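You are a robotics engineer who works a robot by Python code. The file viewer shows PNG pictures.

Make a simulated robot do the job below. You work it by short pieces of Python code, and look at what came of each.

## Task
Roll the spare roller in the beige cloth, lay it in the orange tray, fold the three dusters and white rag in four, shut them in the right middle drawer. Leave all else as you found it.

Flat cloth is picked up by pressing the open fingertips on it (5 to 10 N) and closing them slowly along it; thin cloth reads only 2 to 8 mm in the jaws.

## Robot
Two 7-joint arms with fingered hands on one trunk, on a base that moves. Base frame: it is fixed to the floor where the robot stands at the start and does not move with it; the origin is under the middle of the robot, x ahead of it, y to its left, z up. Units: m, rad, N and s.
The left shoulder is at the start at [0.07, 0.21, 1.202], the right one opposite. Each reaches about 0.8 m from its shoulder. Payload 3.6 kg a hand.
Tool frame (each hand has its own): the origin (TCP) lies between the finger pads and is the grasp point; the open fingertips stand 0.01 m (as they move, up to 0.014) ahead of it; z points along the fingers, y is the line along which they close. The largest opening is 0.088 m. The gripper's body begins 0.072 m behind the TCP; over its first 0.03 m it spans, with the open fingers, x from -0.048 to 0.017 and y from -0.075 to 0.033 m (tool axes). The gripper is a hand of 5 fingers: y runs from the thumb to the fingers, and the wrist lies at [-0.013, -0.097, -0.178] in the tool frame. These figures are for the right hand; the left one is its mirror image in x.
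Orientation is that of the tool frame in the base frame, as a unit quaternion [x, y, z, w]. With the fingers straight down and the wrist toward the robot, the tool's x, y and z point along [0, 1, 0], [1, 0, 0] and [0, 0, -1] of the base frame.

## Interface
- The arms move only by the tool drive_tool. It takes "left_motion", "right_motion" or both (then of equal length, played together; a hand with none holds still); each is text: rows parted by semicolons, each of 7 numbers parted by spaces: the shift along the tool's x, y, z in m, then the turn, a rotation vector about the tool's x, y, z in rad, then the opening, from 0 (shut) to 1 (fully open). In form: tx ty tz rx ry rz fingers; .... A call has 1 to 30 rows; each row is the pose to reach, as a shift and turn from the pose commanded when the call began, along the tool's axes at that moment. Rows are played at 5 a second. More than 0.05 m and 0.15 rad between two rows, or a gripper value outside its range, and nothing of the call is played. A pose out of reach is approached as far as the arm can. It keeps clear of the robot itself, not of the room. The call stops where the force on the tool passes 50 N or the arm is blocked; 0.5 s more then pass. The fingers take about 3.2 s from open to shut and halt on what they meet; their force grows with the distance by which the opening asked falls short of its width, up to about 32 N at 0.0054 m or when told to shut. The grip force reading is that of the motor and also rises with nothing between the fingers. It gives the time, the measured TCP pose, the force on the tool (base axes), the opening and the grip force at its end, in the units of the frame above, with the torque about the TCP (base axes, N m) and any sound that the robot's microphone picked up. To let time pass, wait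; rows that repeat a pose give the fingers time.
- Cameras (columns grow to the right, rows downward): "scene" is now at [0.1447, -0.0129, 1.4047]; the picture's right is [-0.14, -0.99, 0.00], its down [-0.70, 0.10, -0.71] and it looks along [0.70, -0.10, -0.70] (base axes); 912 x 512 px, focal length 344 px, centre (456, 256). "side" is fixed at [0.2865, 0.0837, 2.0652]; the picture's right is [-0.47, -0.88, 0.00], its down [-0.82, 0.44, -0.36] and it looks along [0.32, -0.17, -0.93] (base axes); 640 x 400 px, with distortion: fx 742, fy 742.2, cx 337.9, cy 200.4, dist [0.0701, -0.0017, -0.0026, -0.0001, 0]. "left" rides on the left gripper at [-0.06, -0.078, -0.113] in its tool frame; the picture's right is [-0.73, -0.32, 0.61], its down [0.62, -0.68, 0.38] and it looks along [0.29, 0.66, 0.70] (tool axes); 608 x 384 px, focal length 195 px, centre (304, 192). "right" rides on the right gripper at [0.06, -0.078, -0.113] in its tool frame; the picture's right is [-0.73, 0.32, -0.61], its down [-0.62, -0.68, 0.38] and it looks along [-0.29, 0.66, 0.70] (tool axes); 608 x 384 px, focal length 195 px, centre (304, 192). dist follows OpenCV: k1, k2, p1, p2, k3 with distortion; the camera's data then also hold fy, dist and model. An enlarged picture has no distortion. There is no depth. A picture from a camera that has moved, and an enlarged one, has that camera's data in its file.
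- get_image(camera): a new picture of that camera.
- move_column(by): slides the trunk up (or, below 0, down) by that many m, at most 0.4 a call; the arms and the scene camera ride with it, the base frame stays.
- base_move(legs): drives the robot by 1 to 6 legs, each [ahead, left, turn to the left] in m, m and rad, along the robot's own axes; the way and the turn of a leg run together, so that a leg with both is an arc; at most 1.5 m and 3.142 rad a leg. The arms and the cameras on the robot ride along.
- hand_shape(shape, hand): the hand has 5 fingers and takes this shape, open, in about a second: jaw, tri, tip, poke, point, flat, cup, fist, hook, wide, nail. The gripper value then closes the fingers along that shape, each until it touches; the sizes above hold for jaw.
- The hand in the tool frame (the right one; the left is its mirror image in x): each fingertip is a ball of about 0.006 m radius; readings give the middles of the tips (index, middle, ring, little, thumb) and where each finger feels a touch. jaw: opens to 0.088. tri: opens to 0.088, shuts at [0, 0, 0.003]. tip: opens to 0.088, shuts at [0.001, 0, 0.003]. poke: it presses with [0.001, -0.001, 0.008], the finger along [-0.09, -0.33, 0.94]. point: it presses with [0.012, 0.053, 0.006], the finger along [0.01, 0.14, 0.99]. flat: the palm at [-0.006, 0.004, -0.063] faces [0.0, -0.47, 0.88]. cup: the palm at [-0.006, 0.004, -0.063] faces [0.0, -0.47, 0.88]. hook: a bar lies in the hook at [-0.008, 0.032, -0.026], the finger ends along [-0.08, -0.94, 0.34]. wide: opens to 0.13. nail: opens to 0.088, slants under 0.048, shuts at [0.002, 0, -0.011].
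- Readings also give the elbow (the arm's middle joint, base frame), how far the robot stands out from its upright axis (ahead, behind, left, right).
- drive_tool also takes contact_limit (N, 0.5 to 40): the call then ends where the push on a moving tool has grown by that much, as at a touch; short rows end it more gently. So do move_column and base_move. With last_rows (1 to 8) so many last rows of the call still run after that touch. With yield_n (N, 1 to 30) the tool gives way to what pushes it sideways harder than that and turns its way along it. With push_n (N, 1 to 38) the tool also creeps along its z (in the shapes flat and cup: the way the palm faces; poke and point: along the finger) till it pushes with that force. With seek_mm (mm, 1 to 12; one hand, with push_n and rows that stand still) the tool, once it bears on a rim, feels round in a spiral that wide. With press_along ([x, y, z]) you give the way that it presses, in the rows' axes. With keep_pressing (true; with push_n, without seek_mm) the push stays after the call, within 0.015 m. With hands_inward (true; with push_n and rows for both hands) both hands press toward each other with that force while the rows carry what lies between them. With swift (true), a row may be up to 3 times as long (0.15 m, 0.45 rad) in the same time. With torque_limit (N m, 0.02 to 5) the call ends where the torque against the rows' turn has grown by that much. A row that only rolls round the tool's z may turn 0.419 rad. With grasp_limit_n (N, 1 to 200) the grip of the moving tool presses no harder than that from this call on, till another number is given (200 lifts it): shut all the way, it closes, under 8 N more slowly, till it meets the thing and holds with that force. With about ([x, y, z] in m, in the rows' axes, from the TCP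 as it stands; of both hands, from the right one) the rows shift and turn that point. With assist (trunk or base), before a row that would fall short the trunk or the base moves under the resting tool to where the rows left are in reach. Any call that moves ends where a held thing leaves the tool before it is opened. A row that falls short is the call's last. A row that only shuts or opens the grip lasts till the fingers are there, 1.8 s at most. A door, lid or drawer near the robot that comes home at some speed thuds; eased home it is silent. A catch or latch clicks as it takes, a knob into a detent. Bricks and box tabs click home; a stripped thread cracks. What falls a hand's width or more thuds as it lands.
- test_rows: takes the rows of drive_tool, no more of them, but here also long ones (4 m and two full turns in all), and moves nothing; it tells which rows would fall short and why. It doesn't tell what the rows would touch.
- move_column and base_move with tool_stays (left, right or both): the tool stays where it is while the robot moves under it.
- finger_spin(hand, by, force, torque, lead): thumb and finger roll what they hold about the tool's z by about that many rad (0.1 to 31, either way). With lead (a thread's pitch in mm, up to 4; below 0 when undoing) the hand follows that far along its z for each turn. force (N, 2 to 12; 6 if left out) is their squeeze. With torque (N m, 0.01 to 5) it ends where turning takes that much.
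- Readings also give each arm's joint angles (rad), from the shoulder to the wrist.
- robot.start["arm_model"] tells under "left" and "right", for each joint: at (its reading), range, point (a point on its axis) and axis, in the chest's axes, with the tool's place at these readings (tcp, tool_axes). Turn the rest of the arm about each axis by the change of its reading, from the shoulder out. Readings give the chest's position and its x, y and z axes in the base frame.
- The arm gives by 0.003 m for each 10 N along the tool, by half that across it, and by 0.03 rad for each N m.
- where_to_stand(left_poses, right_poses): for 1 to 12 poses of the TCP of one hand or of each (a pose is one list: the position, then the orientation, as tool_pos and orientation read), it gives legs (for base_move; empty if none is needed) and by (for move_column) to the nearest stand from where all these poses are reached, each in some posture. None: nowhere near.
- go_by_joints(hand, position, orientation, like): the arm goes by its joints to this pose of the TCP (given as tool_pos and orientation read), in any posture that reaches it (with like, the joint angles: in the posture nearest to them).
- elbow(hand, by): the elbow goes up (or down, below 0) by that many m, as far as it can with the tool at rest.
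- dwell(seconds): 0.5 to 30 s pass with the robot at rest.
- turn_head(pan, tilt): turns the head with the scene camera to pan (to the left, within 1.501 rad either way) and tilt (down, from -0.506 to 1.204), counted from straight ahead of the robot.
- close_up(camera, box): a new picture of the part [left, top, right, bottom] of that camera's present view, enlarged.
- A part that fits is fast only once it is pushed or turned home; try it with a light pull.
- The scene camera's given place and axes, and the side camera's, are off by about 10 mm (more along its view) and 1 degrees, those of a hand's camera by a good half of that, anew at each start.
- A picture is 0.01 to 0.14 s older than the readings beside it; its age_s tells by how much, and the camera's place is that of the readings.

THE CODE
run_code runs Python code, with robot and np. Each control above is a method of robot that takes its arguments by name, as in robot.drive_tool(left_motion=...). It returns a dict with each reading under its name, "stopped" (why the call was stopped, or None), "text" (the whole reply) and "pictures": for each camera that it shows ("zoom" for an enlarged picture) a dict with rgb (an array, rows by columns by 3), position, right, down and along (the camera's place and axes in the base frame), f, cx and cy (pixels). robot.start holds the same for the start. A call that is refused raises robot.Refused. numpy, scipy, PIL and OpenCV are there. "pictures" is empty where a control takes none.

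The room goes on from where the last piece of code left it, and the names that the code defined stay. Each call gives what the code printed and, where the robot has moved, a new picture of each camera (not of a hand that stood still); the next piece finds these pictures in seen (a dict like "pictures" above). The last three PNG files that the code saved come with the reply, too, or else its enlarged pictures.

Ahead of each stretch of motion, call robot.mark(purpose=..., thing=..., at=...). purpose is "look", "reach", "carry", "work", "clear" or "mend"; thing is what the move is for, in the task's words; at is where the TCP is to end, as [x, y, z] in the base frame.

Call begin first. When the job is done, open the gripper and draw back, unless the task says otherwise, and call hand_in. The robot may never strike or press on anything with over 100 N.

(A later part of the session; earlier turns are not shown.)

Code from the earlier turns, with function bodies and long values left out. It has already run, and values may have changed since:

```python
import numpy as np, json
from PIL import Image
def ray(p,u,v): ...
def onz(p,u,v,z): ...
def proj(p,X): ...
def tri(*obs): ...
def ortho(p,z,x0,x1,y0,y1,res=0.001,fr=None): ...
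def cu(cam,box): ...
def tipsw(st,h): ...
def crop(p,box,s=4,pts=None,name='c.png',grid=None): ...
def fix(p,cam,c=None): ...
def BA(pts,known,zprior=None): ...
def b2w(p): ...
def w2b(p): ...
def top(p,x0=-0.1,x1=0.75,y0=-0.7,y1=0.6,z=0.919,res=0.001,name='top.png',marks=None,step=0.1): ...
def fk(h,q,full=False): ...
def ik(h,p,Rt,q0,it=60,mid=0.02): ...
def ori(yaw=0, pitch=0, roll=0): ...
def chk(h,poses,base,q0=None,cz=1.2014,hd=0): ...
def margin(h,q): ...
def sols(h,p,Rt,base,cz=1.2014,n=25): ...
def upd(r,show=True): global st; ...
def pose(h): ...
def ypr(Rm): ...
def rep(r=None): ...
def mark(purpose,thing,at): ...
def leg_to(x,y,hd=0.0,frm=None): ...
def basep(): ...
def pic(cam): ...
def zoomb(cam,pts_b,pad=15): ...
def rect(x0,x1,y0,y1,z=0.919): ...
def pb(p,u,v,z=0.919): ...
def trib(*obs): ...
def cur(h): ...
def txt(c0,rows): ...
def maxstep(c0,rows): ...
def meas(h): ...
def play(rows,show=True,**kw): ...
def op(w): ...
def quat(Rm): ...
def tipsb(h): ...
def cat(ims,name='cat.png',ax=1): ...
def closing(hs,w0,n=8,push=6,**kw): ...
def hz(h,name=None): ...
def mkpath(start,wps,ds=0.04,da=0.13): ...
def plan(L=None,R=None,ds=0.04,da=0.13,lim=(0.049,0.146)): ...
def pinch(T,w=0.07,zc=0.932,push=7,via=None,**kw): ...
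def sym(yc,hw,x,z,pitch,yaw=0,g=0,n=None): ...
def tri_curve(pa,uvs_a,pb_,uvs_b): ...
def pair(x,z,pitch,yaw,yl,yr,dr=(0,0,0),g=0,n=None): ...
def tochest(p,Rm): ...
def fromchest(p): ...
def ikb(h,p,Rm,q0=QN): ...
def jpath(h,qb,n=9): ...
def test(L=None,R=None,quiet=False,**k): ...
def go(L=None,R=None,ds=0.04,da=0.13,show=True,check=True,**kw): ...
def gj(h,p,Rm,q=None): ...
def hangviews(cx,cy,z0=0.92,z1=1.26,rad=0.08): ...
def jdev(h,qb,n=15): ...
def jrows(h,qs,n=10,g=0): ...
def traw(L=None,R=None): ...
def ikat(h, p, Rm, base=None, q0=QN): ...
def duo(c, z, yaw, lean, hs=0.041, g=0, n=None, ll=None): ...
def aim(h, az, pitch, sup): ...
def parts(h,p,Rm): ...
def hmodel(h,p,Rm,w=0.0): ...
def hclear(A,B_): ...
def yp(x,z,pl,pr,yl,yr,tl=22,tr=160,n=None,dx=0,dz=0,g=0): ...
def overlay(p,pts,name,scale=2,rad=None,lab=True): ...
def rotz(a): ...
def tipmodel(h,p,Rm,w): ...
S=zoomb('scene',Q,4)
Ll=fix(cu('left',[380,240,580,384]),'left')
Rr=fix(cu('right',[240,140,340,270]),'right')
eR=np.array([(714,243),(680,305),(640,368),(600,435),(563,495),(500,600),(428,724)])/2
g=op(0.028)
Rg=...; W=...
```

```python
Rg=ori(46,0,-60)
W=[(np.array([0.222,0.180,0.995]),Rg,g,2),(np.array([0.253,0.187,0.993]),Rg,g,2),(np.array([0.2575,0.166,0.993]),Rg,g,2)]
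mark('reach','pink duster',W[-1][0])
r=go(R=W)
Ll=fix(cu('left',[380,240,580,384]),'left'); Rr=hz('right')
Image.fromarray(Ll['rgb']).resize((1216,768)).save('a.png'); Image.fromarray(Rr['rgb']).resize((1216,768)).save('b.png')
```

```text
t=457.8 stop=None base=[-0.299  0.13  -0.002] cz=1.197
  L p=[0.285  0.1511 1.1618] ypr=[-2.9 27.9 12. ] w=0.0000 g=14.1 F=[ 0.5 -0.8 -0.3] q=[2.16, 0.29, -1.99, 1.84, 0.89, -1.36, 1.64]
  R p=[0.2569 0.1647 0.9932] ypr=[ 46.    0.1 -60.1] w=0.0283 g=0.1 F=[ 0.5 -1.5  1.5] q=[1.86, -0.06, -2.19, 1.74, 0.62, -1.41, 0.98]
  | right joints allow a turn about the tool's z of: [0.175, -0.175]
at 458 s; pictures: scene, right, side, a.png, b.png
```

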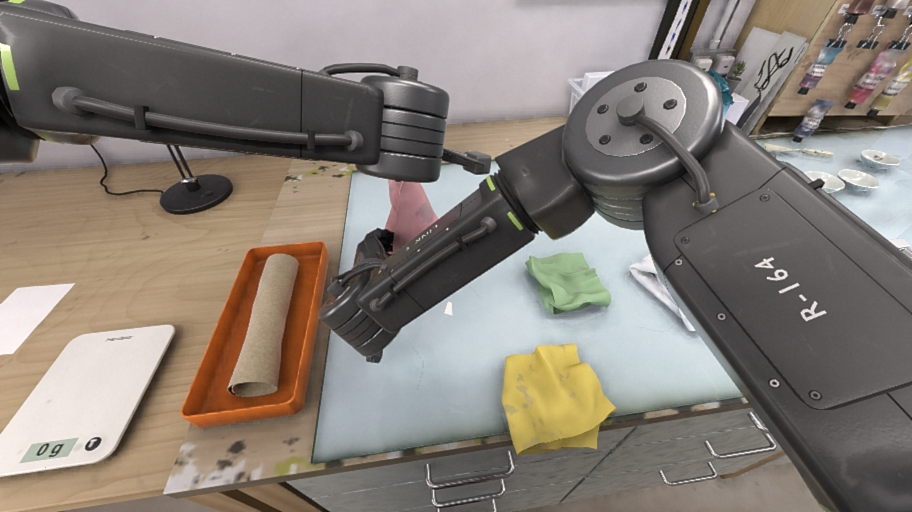

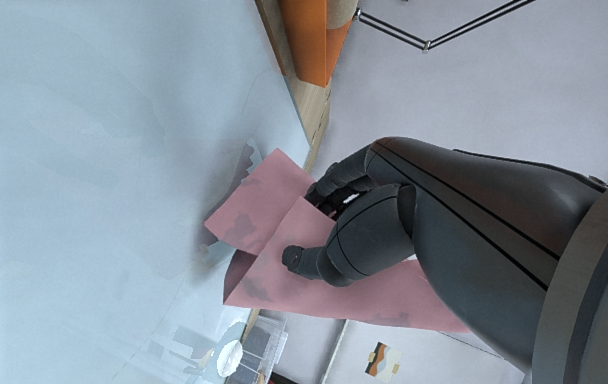

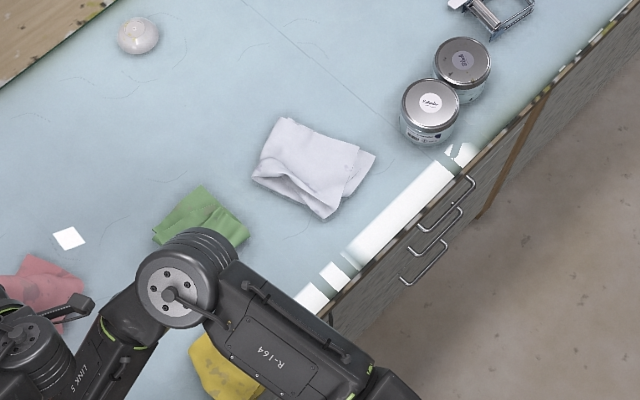

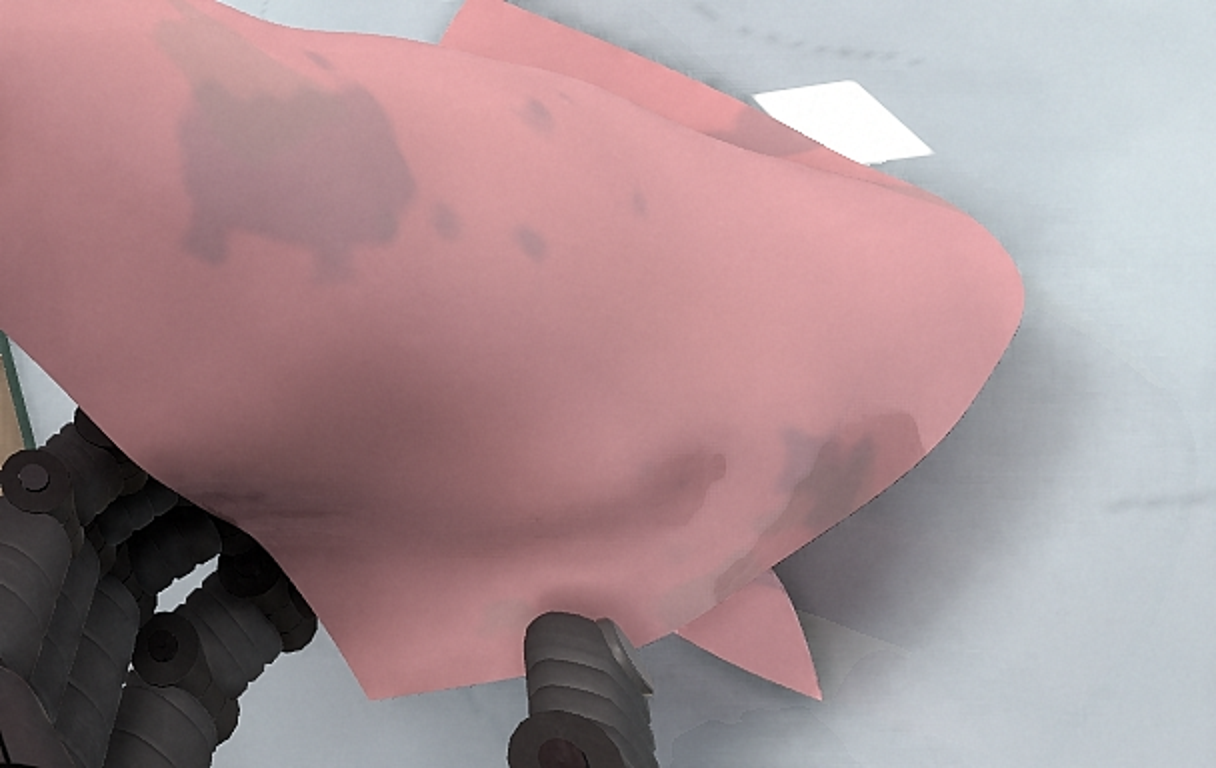

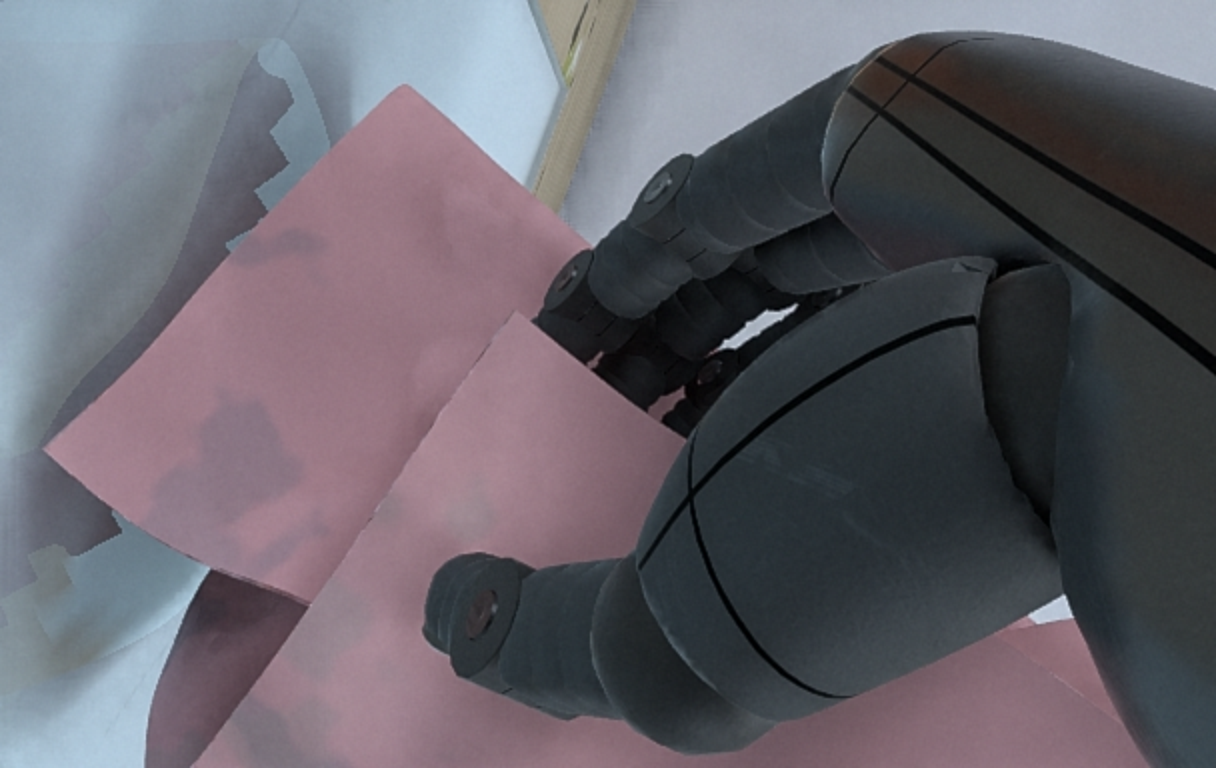

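```python
mark('work','pink duster',pose('right')[0])
p,Rm=pose('right'); r=play({'right':[(p,Rm,0)]})
Rr=hz('right'); Image.fromarray(Rr['rgb']).resize((1216,768)).save('b.png')
Lw=[(np.array([0.28,0.17,1.168]),ori(-10,28,8),0),(np.array([0.255,0.195,1.175]),ori(-18,28,3),0),(np.array([0.21,0.208,1.18]),ori(-22,28),0),(np.array([0.17,0.212,1.18]),ori(-22,28),0)]
Rw=[(np.array([0.215,0.128,1.02]),ori(80,-12,-44),0),(np.array([0.19,0.068,1.087]),ori(122,-38,-18),0),(np.array([0.175,0.042,1.15]),ori(150,-55,-4),0),(np.array([0.165,0.037,1.18]),ori(160,-62),0)]
print(test(Lw,Rw)); rows=plan(Lw,Rw)
print([(round(float(np.linalg.norm(a[0]-b[0])),3),round(float(hclear(hmodel('left',a[0],a[1]),hmodel('right',b[0],b[1]))),3)) for a,b in zip(rows['left'],rows['right'])])
```

```text
t=460.1 stop=None base=[-0.299  0.13  -0.002] cz=1.197
  L p=[0.285  0.1512 1.1618] ypr=[-2.9 27.9 12. ] w=0.0000 g=14.1 F=[ 0.4 -0.4 -0.4] q=[2.16, 0.29, -1.99, 1.84, 0.89, -1.36, 1.64]
  R p=[0.2569 0.1647 0.9932] ypr=[ 46.    0.1 -60.1] w=0.0000 g=14.1 F=[ 0.3 -1.6  1.6] q=[1.86, -0.06, -2.19, 1.74, 0.62, -1.41, 0.98]
  | left_mean force: [0.66, -0.41, -0.28] | right_mean force: [0.87, -1.53, 1.31] | right joints allow a turn about the tool's z of: [0.175, -0.175]
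19 rows: every row is in reach
True
[(0.17, 0.083), (0.168, 0.067), (0.167, 0.053), (0.167, 0.033), (0.167, 0.019), (0.167, 0.01), (0.166, 0.004), (0.166, 0.001), (0.165, 0.003), (0.165, 0.01), (0.165, 0.02), (0.166, 0.028), (0.168, 0.037), (0.169, 0.046), (0.17, 0.054), (0.171, 0.062), (0.172, 0.069), (0.173, 0.078), (0.175, 0.086)]
at 461 s; pictures: scene, right, side, b.png
```

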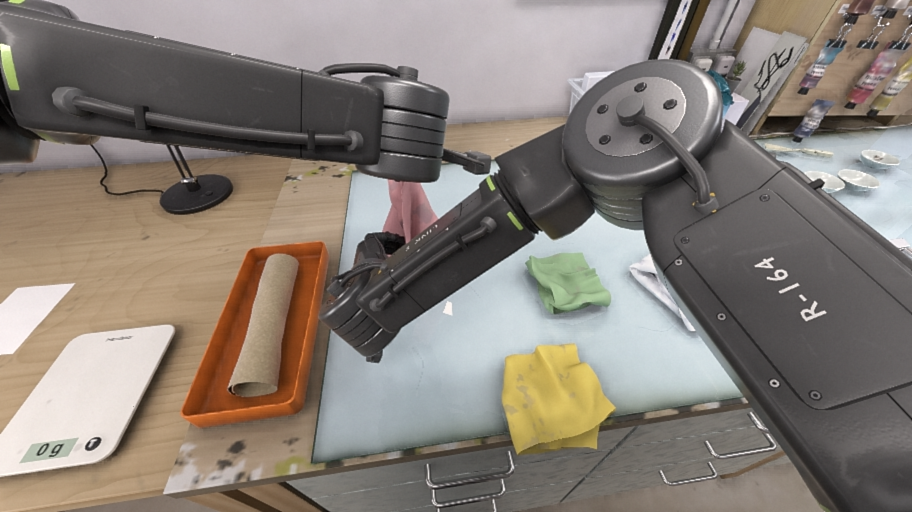

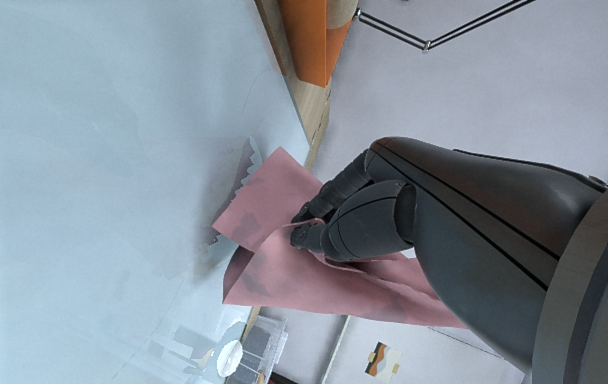

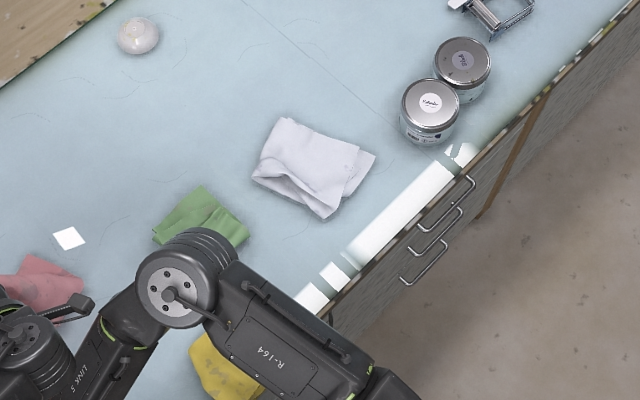

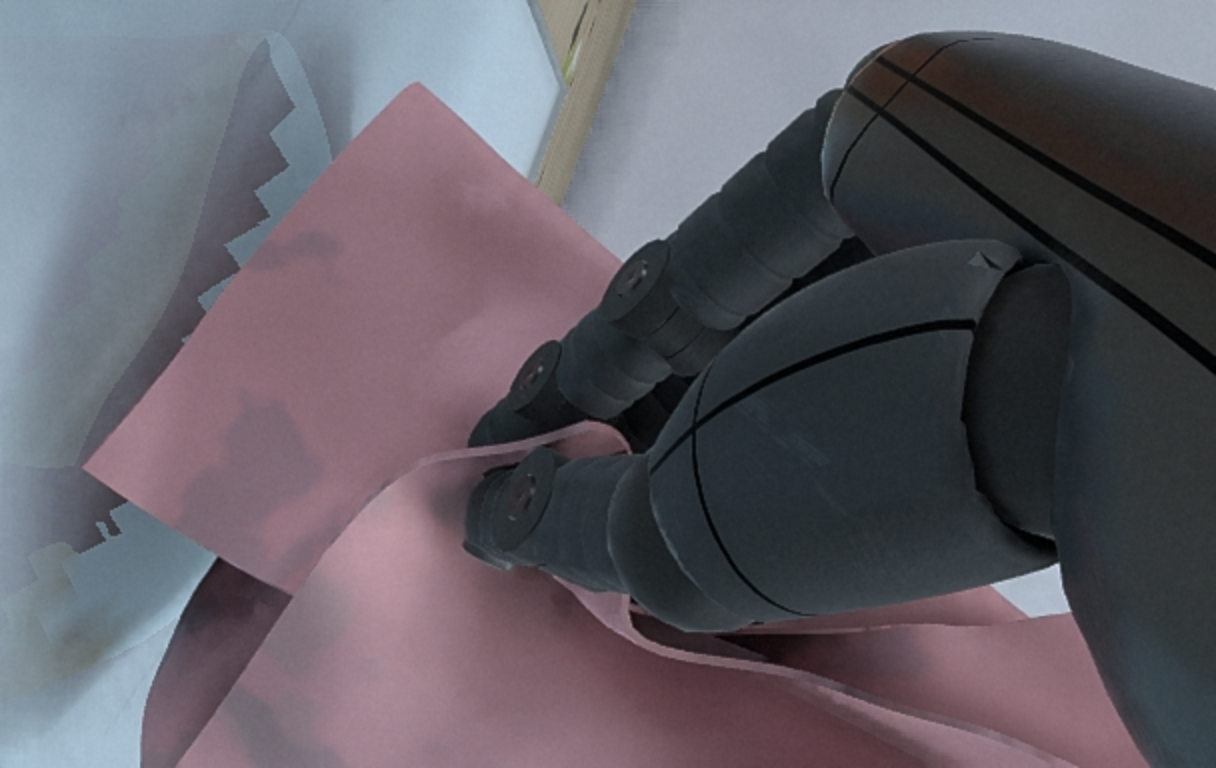

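```python
def chk(Lw,Rw):
    rows=plan(Lw,Rw); d=[np.linalg.norm(a[0]-b[0]) for a,b in zip(rows['left'],rows['right'])]
    c=[hclear(hmodel('left',a[0],a[1]),hmodel('right',b[0],b[1])) for a,b in zip(rows['left'],rows['right'])]
    return len(d),round(min(d),3),round(max(d),3),round(min(c),3),int(np.argmin(c))
for (o1,o2,o3) in [((-22,24,4),(-34,22,0),(-30,25,0)),((-28,20,0),(-42,18,0),(-34,22,0))]:
  for R1,R2 in [((0.222,0.122,1.018),(0.205,0.065,1.075)),((0.232,0.112,1.018),(0.222,0.06,1.075))]:
    Lw=[(np.array([0.275,0.172,1.168]),ori(*o1),0),(np.array([0.245,0.195,1.175]),ori(*o2),0),(np.array([0.205,0.208,1.18]),ori(*o3),0),(np.array([0.17,0.212,1.18]),ori(-22,28),0)]
    Rw=[(np.array(R1),ori(80,-12,-44),0),(np.array(R2),ori(122,-38,-18),0),(np.array([0.185,0.042,1.145]),ori(150,-55,-4),0),(np.array([0.165,0.037,1.18]),ori(160,-62),0)]
    print(o1,R1,chk(Lw,Rw),test(Lw,Rw,quiet=True))
```

```text
(-22, 24, 4) (0.222, 0.122, 1.018) (19, np.float64(0.166), np.float64(0.175), np.float64(0.035), 4) True
(-22, 24, 4) (0.232, 0.112, 1.018) (19, np.float64(0.166), np.float64(0.175), np.float64(0.034), 3) True
(-28, 20, 0) (0.222, 0.122, 1.018) (19, np.float64(0.166), np.float64(0.175), np.float64(0.05), 3) True
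(-28, 20, 0) (0.232, 0.112, 1.018) (19, np.float64(0.166), np.float64(0.175), np.float64(0.05), 3) True
at 461 s; pictures: scene, side
```

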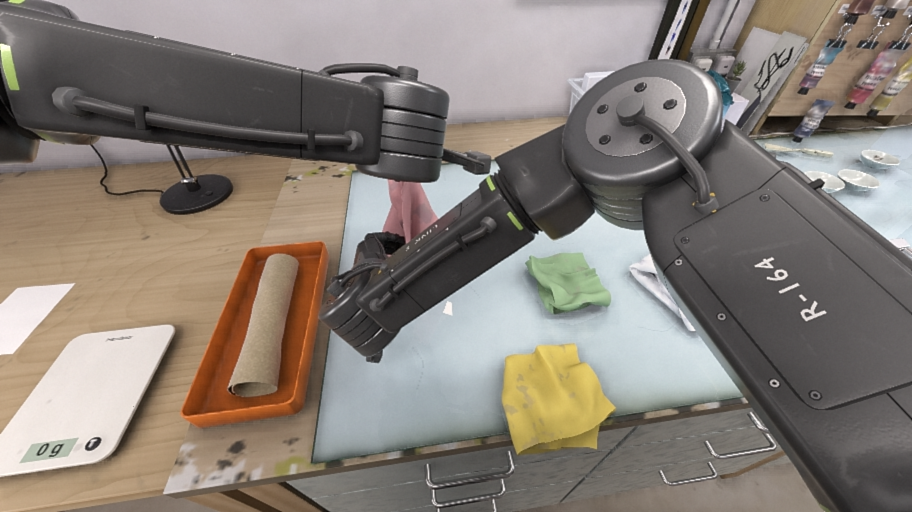

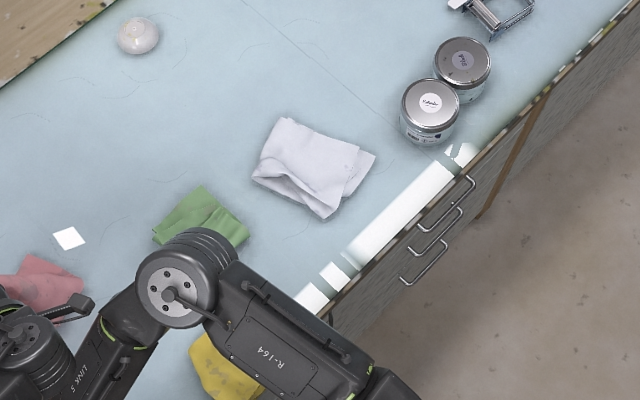

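```python
Lw=[(np.array([0.275,0.172,1.168]),ori(-22,24,4),0),(np.array([0.245,0.195,1.175]),ori(-34,22,0),0),(np.array([0.205,0.208,1.18]),ori(-30,25,0),0),(np.array([0.17,0.212,1.18]),ori(-22,28),0)]
Rw=[(np.array((0.222,0.122,1.018)),ori(80,-12,-44),0),(np.array((0.205,0.065,1.075)),ori(122,-38,-18),0),(np.array([0.185,0.042,1.145]),ori(150,-55,-4),0),(np.array([0.165,0.037,1.18]),ori(160,-62),0)]
mark('work','pink duster',Rw[-1][0])
r=go(Lw,Rw)
Q=rect(0.12,0.25,0.0,0.29,0.92)+[(0.17,0.28,1.2),(0.17,0.0,1.2)]
S=zoomb('scene',Q,4); Ll=fix(cu('left',[200,130,520,384]),'left'); Rr=pic('right'); Sd=fix(cu('side',[0,220,260,400]),'side')
Image.fromarray(S['rgb']).save('a.png'); cat([Ll,Rr],'b.png'); Image.fromarray(Sd['rgb']).save('c.png')
```

```text
t=465.9 stop=None base=[-0.3    0.13  -0.002] cz=1.198
  L p=[0.1698 0.2105 1.1794] ypr=[-22.1  27.9  -0.2] w=0.0000 g=13.9 F=[-0.4  0.2 -0.7] q=[2.28, 0.91, -1.95, 2.4, 0.86, -0.98, 1.48]
  R p=[0.1642 0.0374 1.1813] ypr=[160.7 -62.    0.6] w=0.0000 g=14.3 F=[-0.1 -0.8  2.2] q=[2.55, 0.36, -2.12, 2.0, 1.94, -1.24, -1.42]
  | left joints allow a turn about the tool's z of: [0.524, -0.873] | right joints allow a turn about the tool's z of: [1.571, -1.222]
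at 467 s; pictures: scene, right, left, side, a.png, b.png, c.png
```

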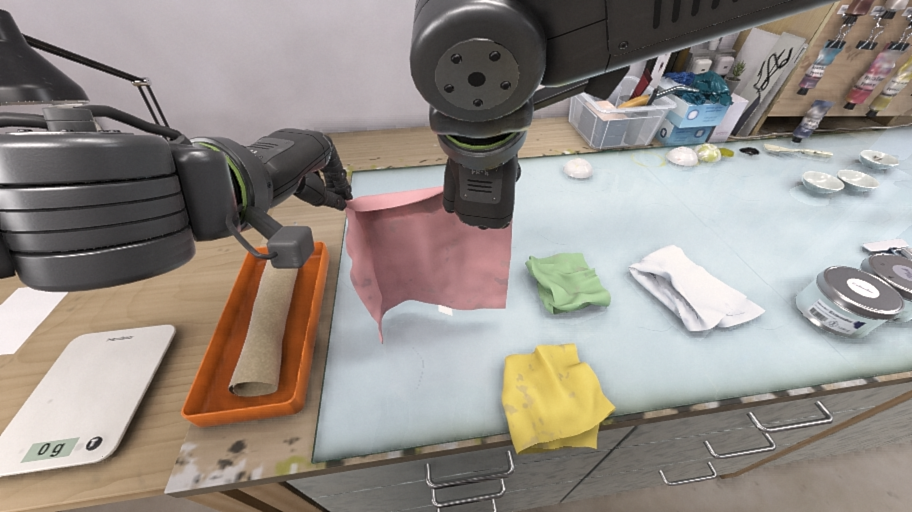

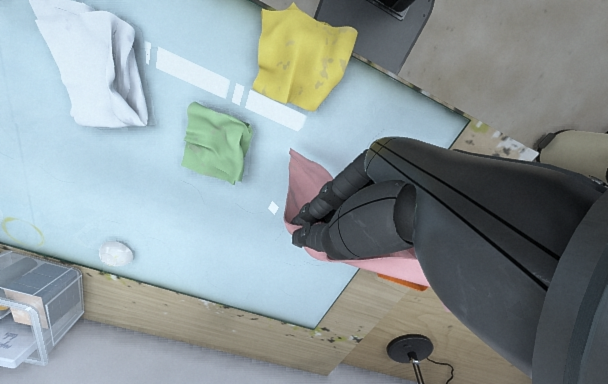

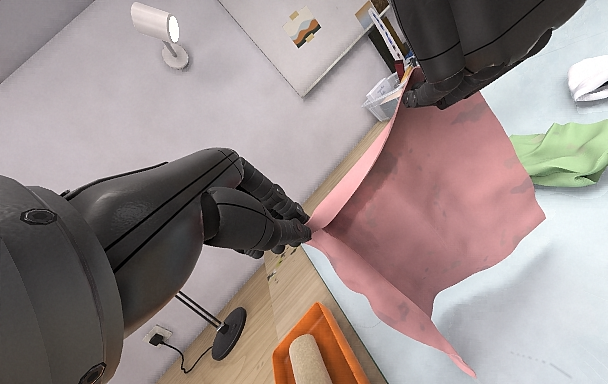

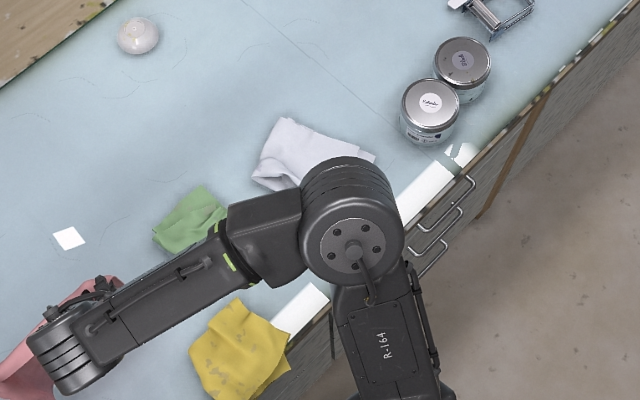

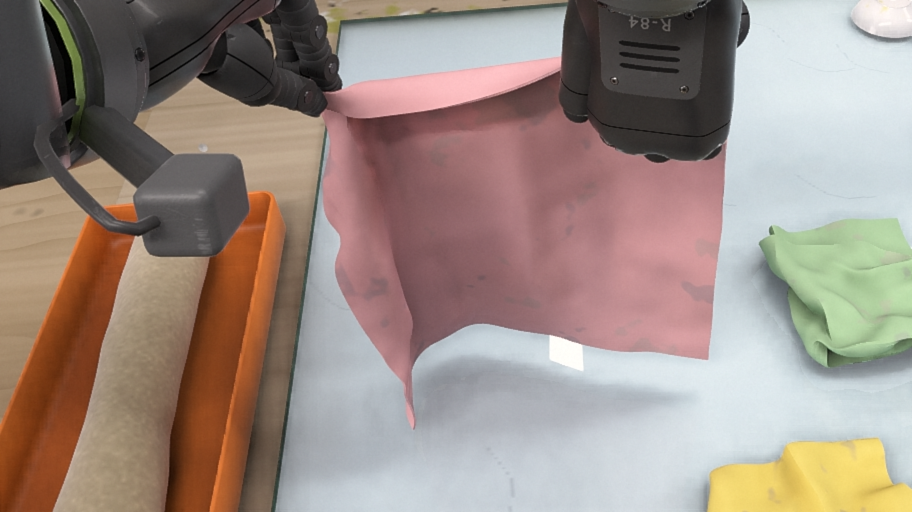

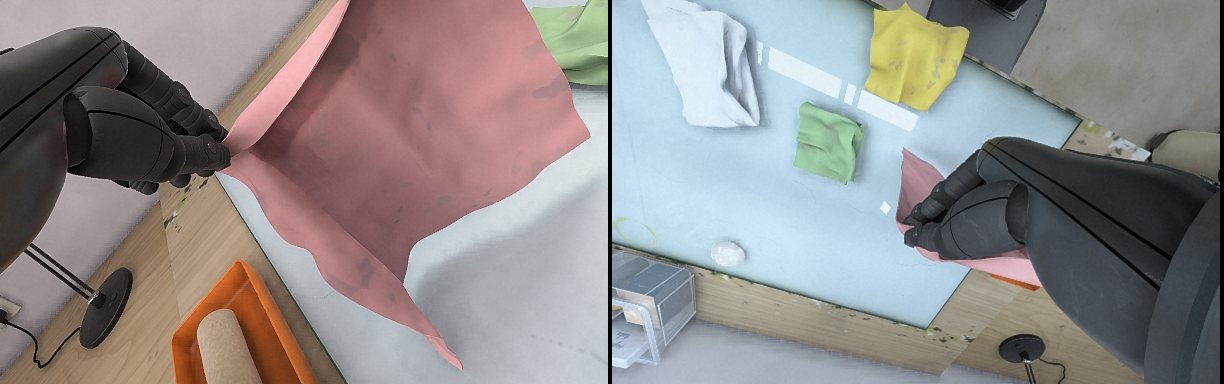

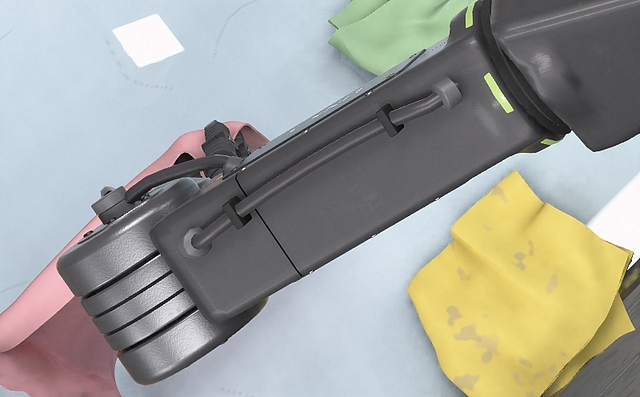

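```python
S=zoomb('scene',[(0.17,0.26,1.2),(0.17,0.17,1.2),(0.15,0.26,1.08),(0.15,0.17,1.08)],4); Ll=fix(cu('left',[270,190,380,310]),'left'); Rr=fix(cu('right',[340,230,450,310]),'right')
Image.fromarray(S['rgb']).save('a.png'); Image.fromarray(Ll['rgb']).resize((1216,768)).save('b.png'); Image.fromarray(Rr['rgb']).resize((1216,768)).save('c.png')
S1=zoomb('scene',Q,4); L1=pic('left'); R1=pic('right')
print('C',trib((S1,414,429),(L1,474,377)),'B',trib((S1,708,359),(L1,546,218),(R1,291,149)))
print(tipsb('left').round(3))
```

```text
C (array([0.143 , 0.2038, 0.9435]), [0.0014, 0.0014]) B (array([0.167 , 0.0123, 0.9517]), [0.0033, 0.0026, 0.0019])
[[0.173 0.204 1.177]
 [0.171 0.218 1.176]
 [0.178 0.231 1.179]
 [0.179 0.245 1.188]
 [0.169 0.211 1.175]]
at 468 s; pictures: a.png, b.png, c.png
```

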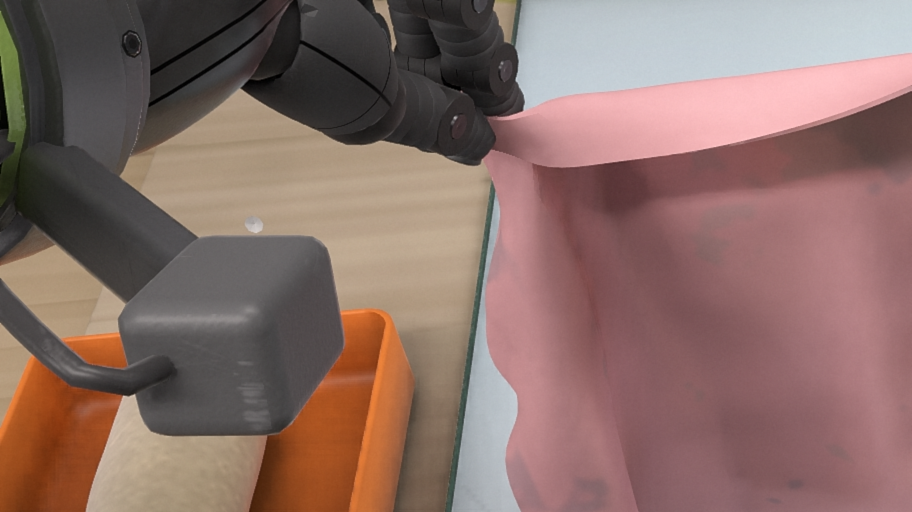

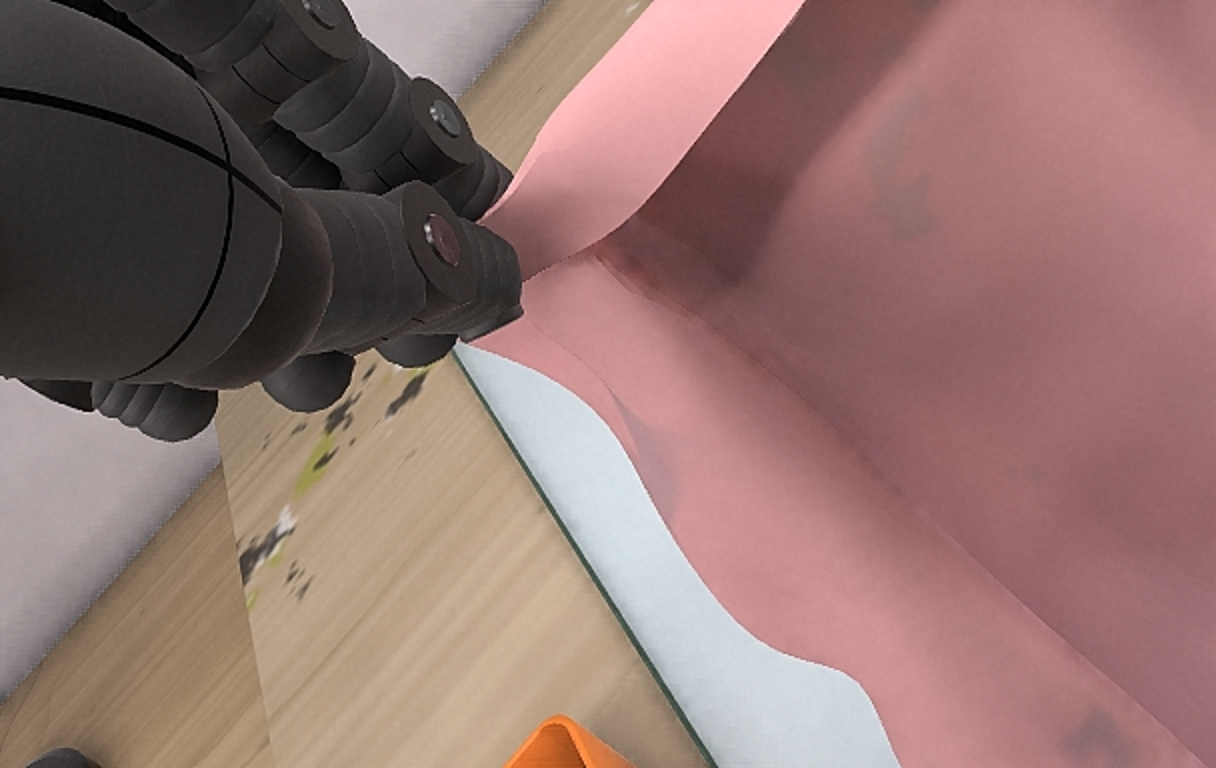

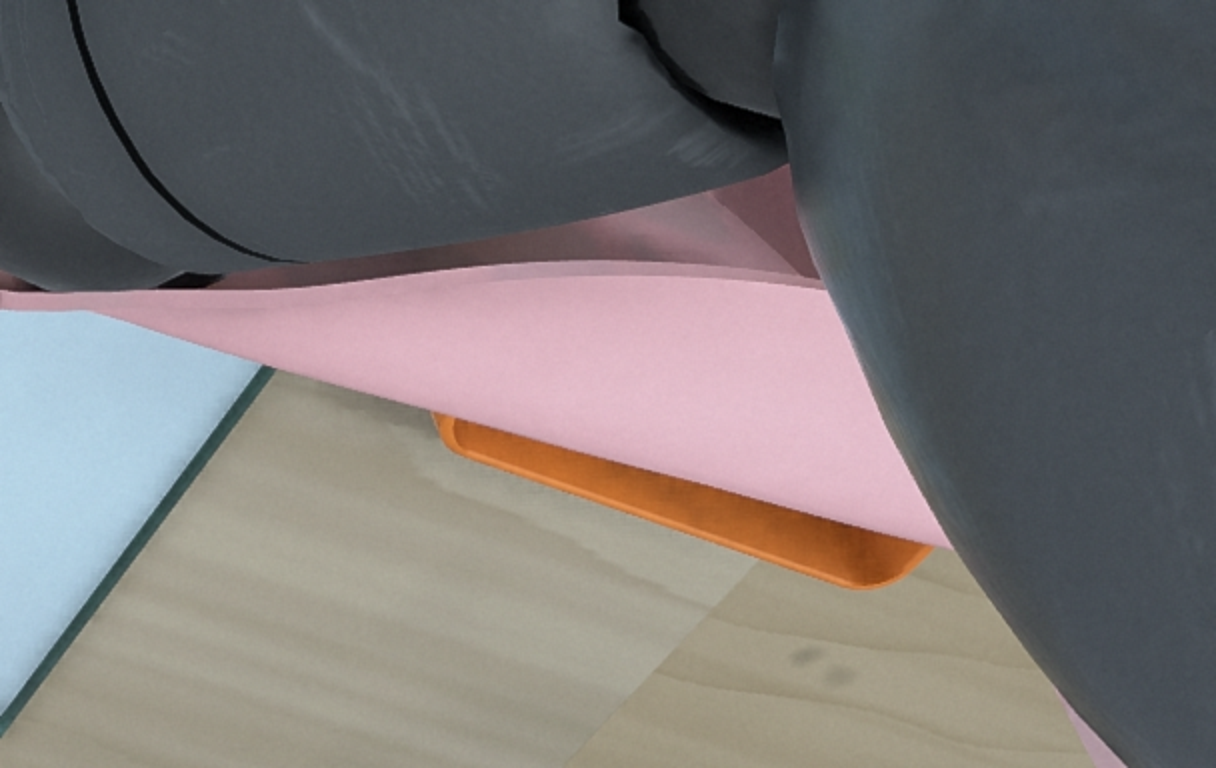

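```python
L2=fix(cu('left',[290,50,450,250]),'left'); Image.fromarray(L2['rgb']).resize((1216,768)).save('a.png')
overlay(S1,[pose('right')[0],pose('left')[0]],'b.png',1)
hemL=[(311,234),(326,226),(345,203),(365,175),(385,140),(398,110),(410,80)]
print(tri_curve(S1,[(350,117),(400,114),(450,106),(490,95),(530,80),(556,72)],L1,hemL).round(3))
```

```text
[[0.164 0.196 1.168 0.   ]
 [0.154 0.173 1.174 0.   ]
 [0.148 0.151 1.18  0.   ]
 [0.15  0.134 1.183 0.   ]
 [0.165 0.115 1.178 0.   ]
 [0.179 0.103 1.172 0.   ]]
at 468 s; pictures: a.png, b.png
```

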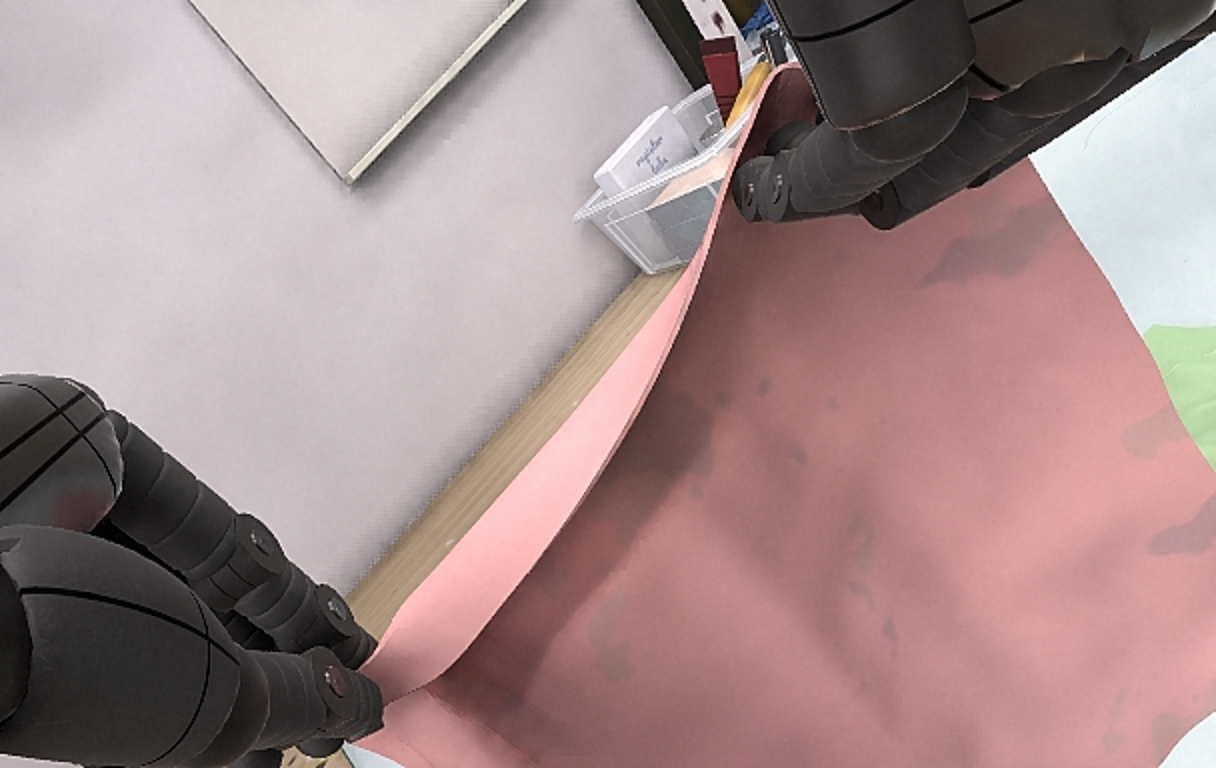

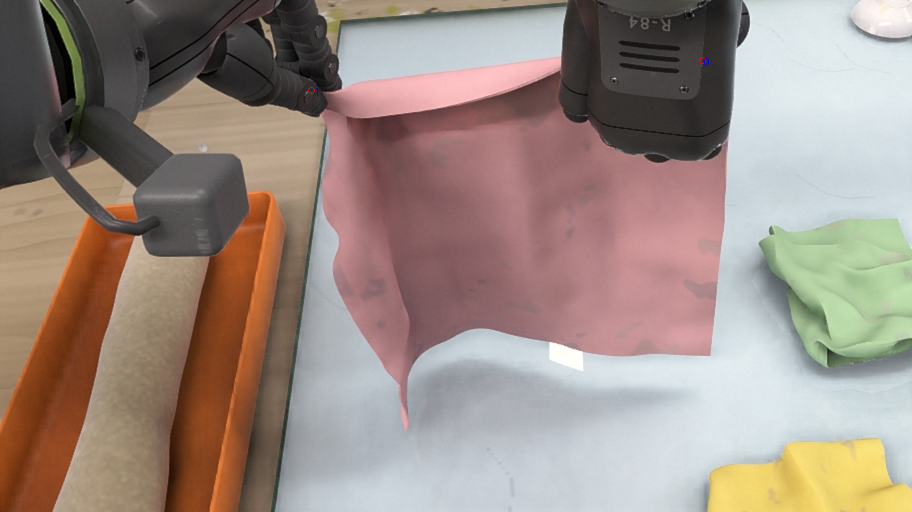

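```python
W=[(np.array([0.167,0.233,1.18]),ori(-28,28),0,3)]
mark('work','pink duster',W[-1][0])
r=go(L=W,contact_limit=3)
S1=zoomb('scene',Q,4); Ll=fix(cu('left',[270,190,380,310]),'left'); L1=pic('left')
Image.fromarray(S1['rgb']).save('a.png'); Image.fromarray(Ll['rgb']).resize((1216,768)).save('b.png')
```

```text
t=469.9 stop=stopped in row 3 (left hand): the force on the tool changed by as much as was asked; the commanded pose now lies on the row's line, as far along as the tool got base=[-0.299  0.13  -0.002] cz=1.198
  L p=[0.168  0.2217 1.1804] ypr=[-25.8  28.1   0.1] w=0.0000 g=13.9 F=[-0.9 -3.2 -0.5] q=[2.31, 0.98, -1.99, 2.41, 0.88, -0.88, 1.37]
  R p=[0.1642 0.0375 1.1807] ypr=[160.7 -62.1   0.6] w=0.0000 g=13.9 F=[-0.1  1.6  1.9] q=[2.55, 0.36, -2.12, 2.0, 1.94, -1.24, -1.42]
  | left joints allow a turn about the tool's z of: [0.524, -2.618] | stopped in row 3 (left hand): the force on the tool changed by as much as was asked; the commanded pose now lies on the row's line, as far along as the tool got
at 470 s; pictures: scene, left, side, a.png, b.png
```

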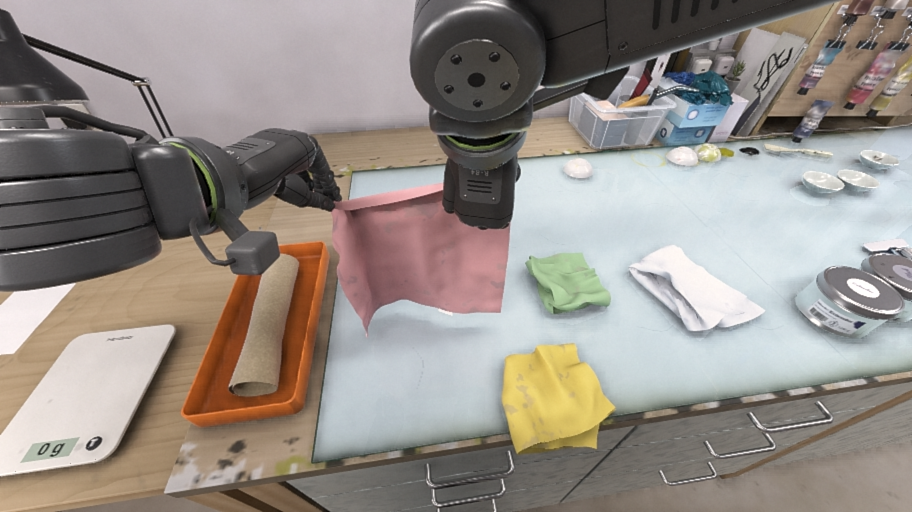

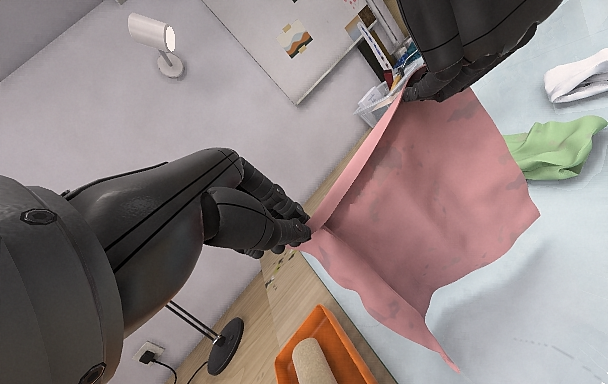

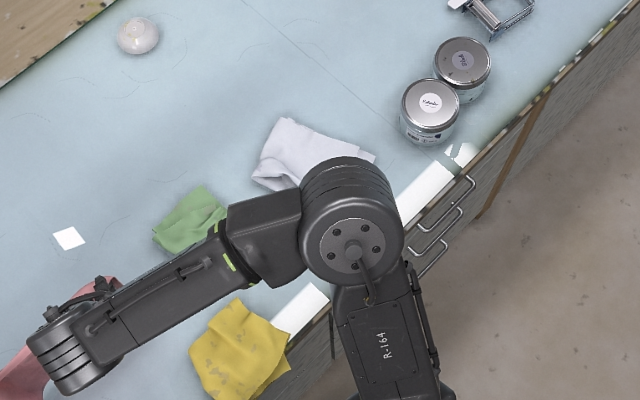

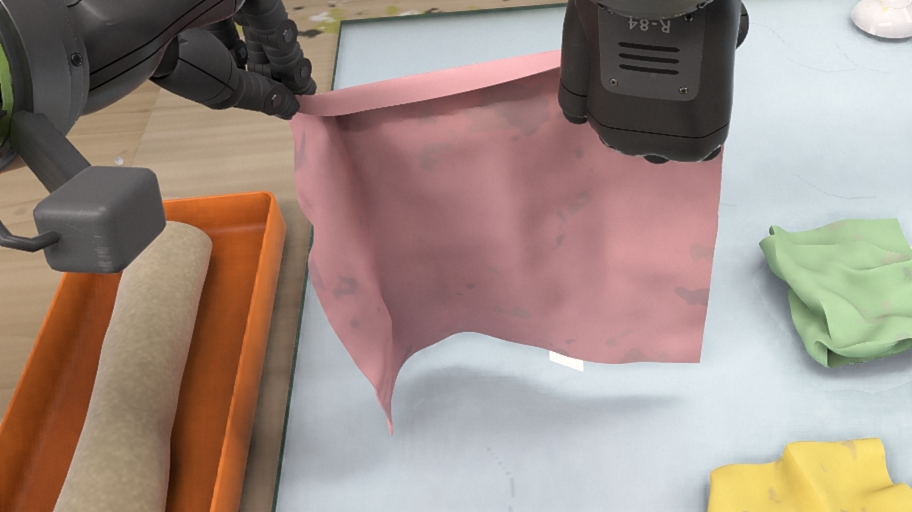

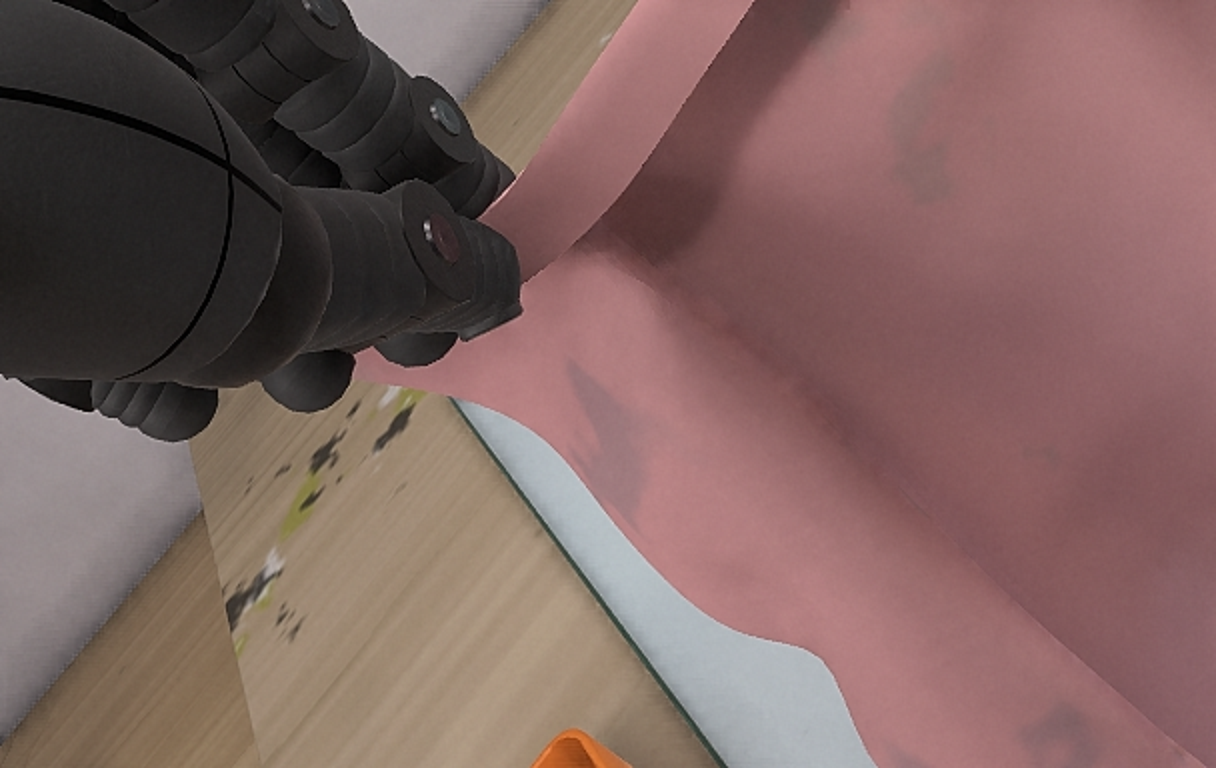

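```python
Lw=[(np.array([0.16,0.243,1.162]),ori(-32,27),0,3),(np.array([0.175,0.230,1.140]),ori(-32,26),0,2),(np.array([0.21,0.219,1.122]),ori(-28,25),0,2),(np.array([0.275,0.215,1.086]),ori(-24,23),0,3)]
Rw=[(np.array([0.16,0.066,1.179]),ori(160,-62),0,3),(np.array([0.172,0.053,1.162]),ori(160,-61),0,2),(np.array([0.205,0.041,1.134]),ori(159,-60),0,2),(np.array([0.27,0.037,1.088]),ori(157,-58),0,3)]
print(chk(Lw,Rw))
mark('work','pink duster',Lw[-1][0])
r=go(Lw,Rw)
Q=rect(0.12,0.33,0.0,0.29,0.92)+[(0.27,0.28,1.1),(0.27,0.0,1.1)]
S1=zoomb('scene',Q,4); L1=pic('left'); R1=pic('right')
Image.fromarray(S1['rgb']).save('a.png')
```

```text
(10, np.float64(0.178), np.float64(0.182), np.float64(0.091), 9)
t=474.1 stop=None base=[-0.299  0.131 -0.002] cz=1.197
  L p=[0.276  0.215  1.0857] ypr=[-24.4  23.2  -0.2] w=0.0000 g=14.2 F=[-1.2 -0.6 -0.3] q=[2.0, 0.78, -2.04, 2.02, 0.7, -0.7, 1.36]
  R p=[0.2705 0.0381 1.0872] ypr=[157.1 -57.9  -0.2] w=0.0000 g=14.3 F=[-0.3 -0.9  2.2] q=[2.23, 0.25, -2.23, 1.64, 1.83, -1.12, -1.55]
  | left joints allow a turn about the tool's z of: [0.524, -1.047] | right joints allow a turn about the tool's z of: [2.269, -1.047]
at 474 s; pictures: scene, right, left, side, a.png
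```

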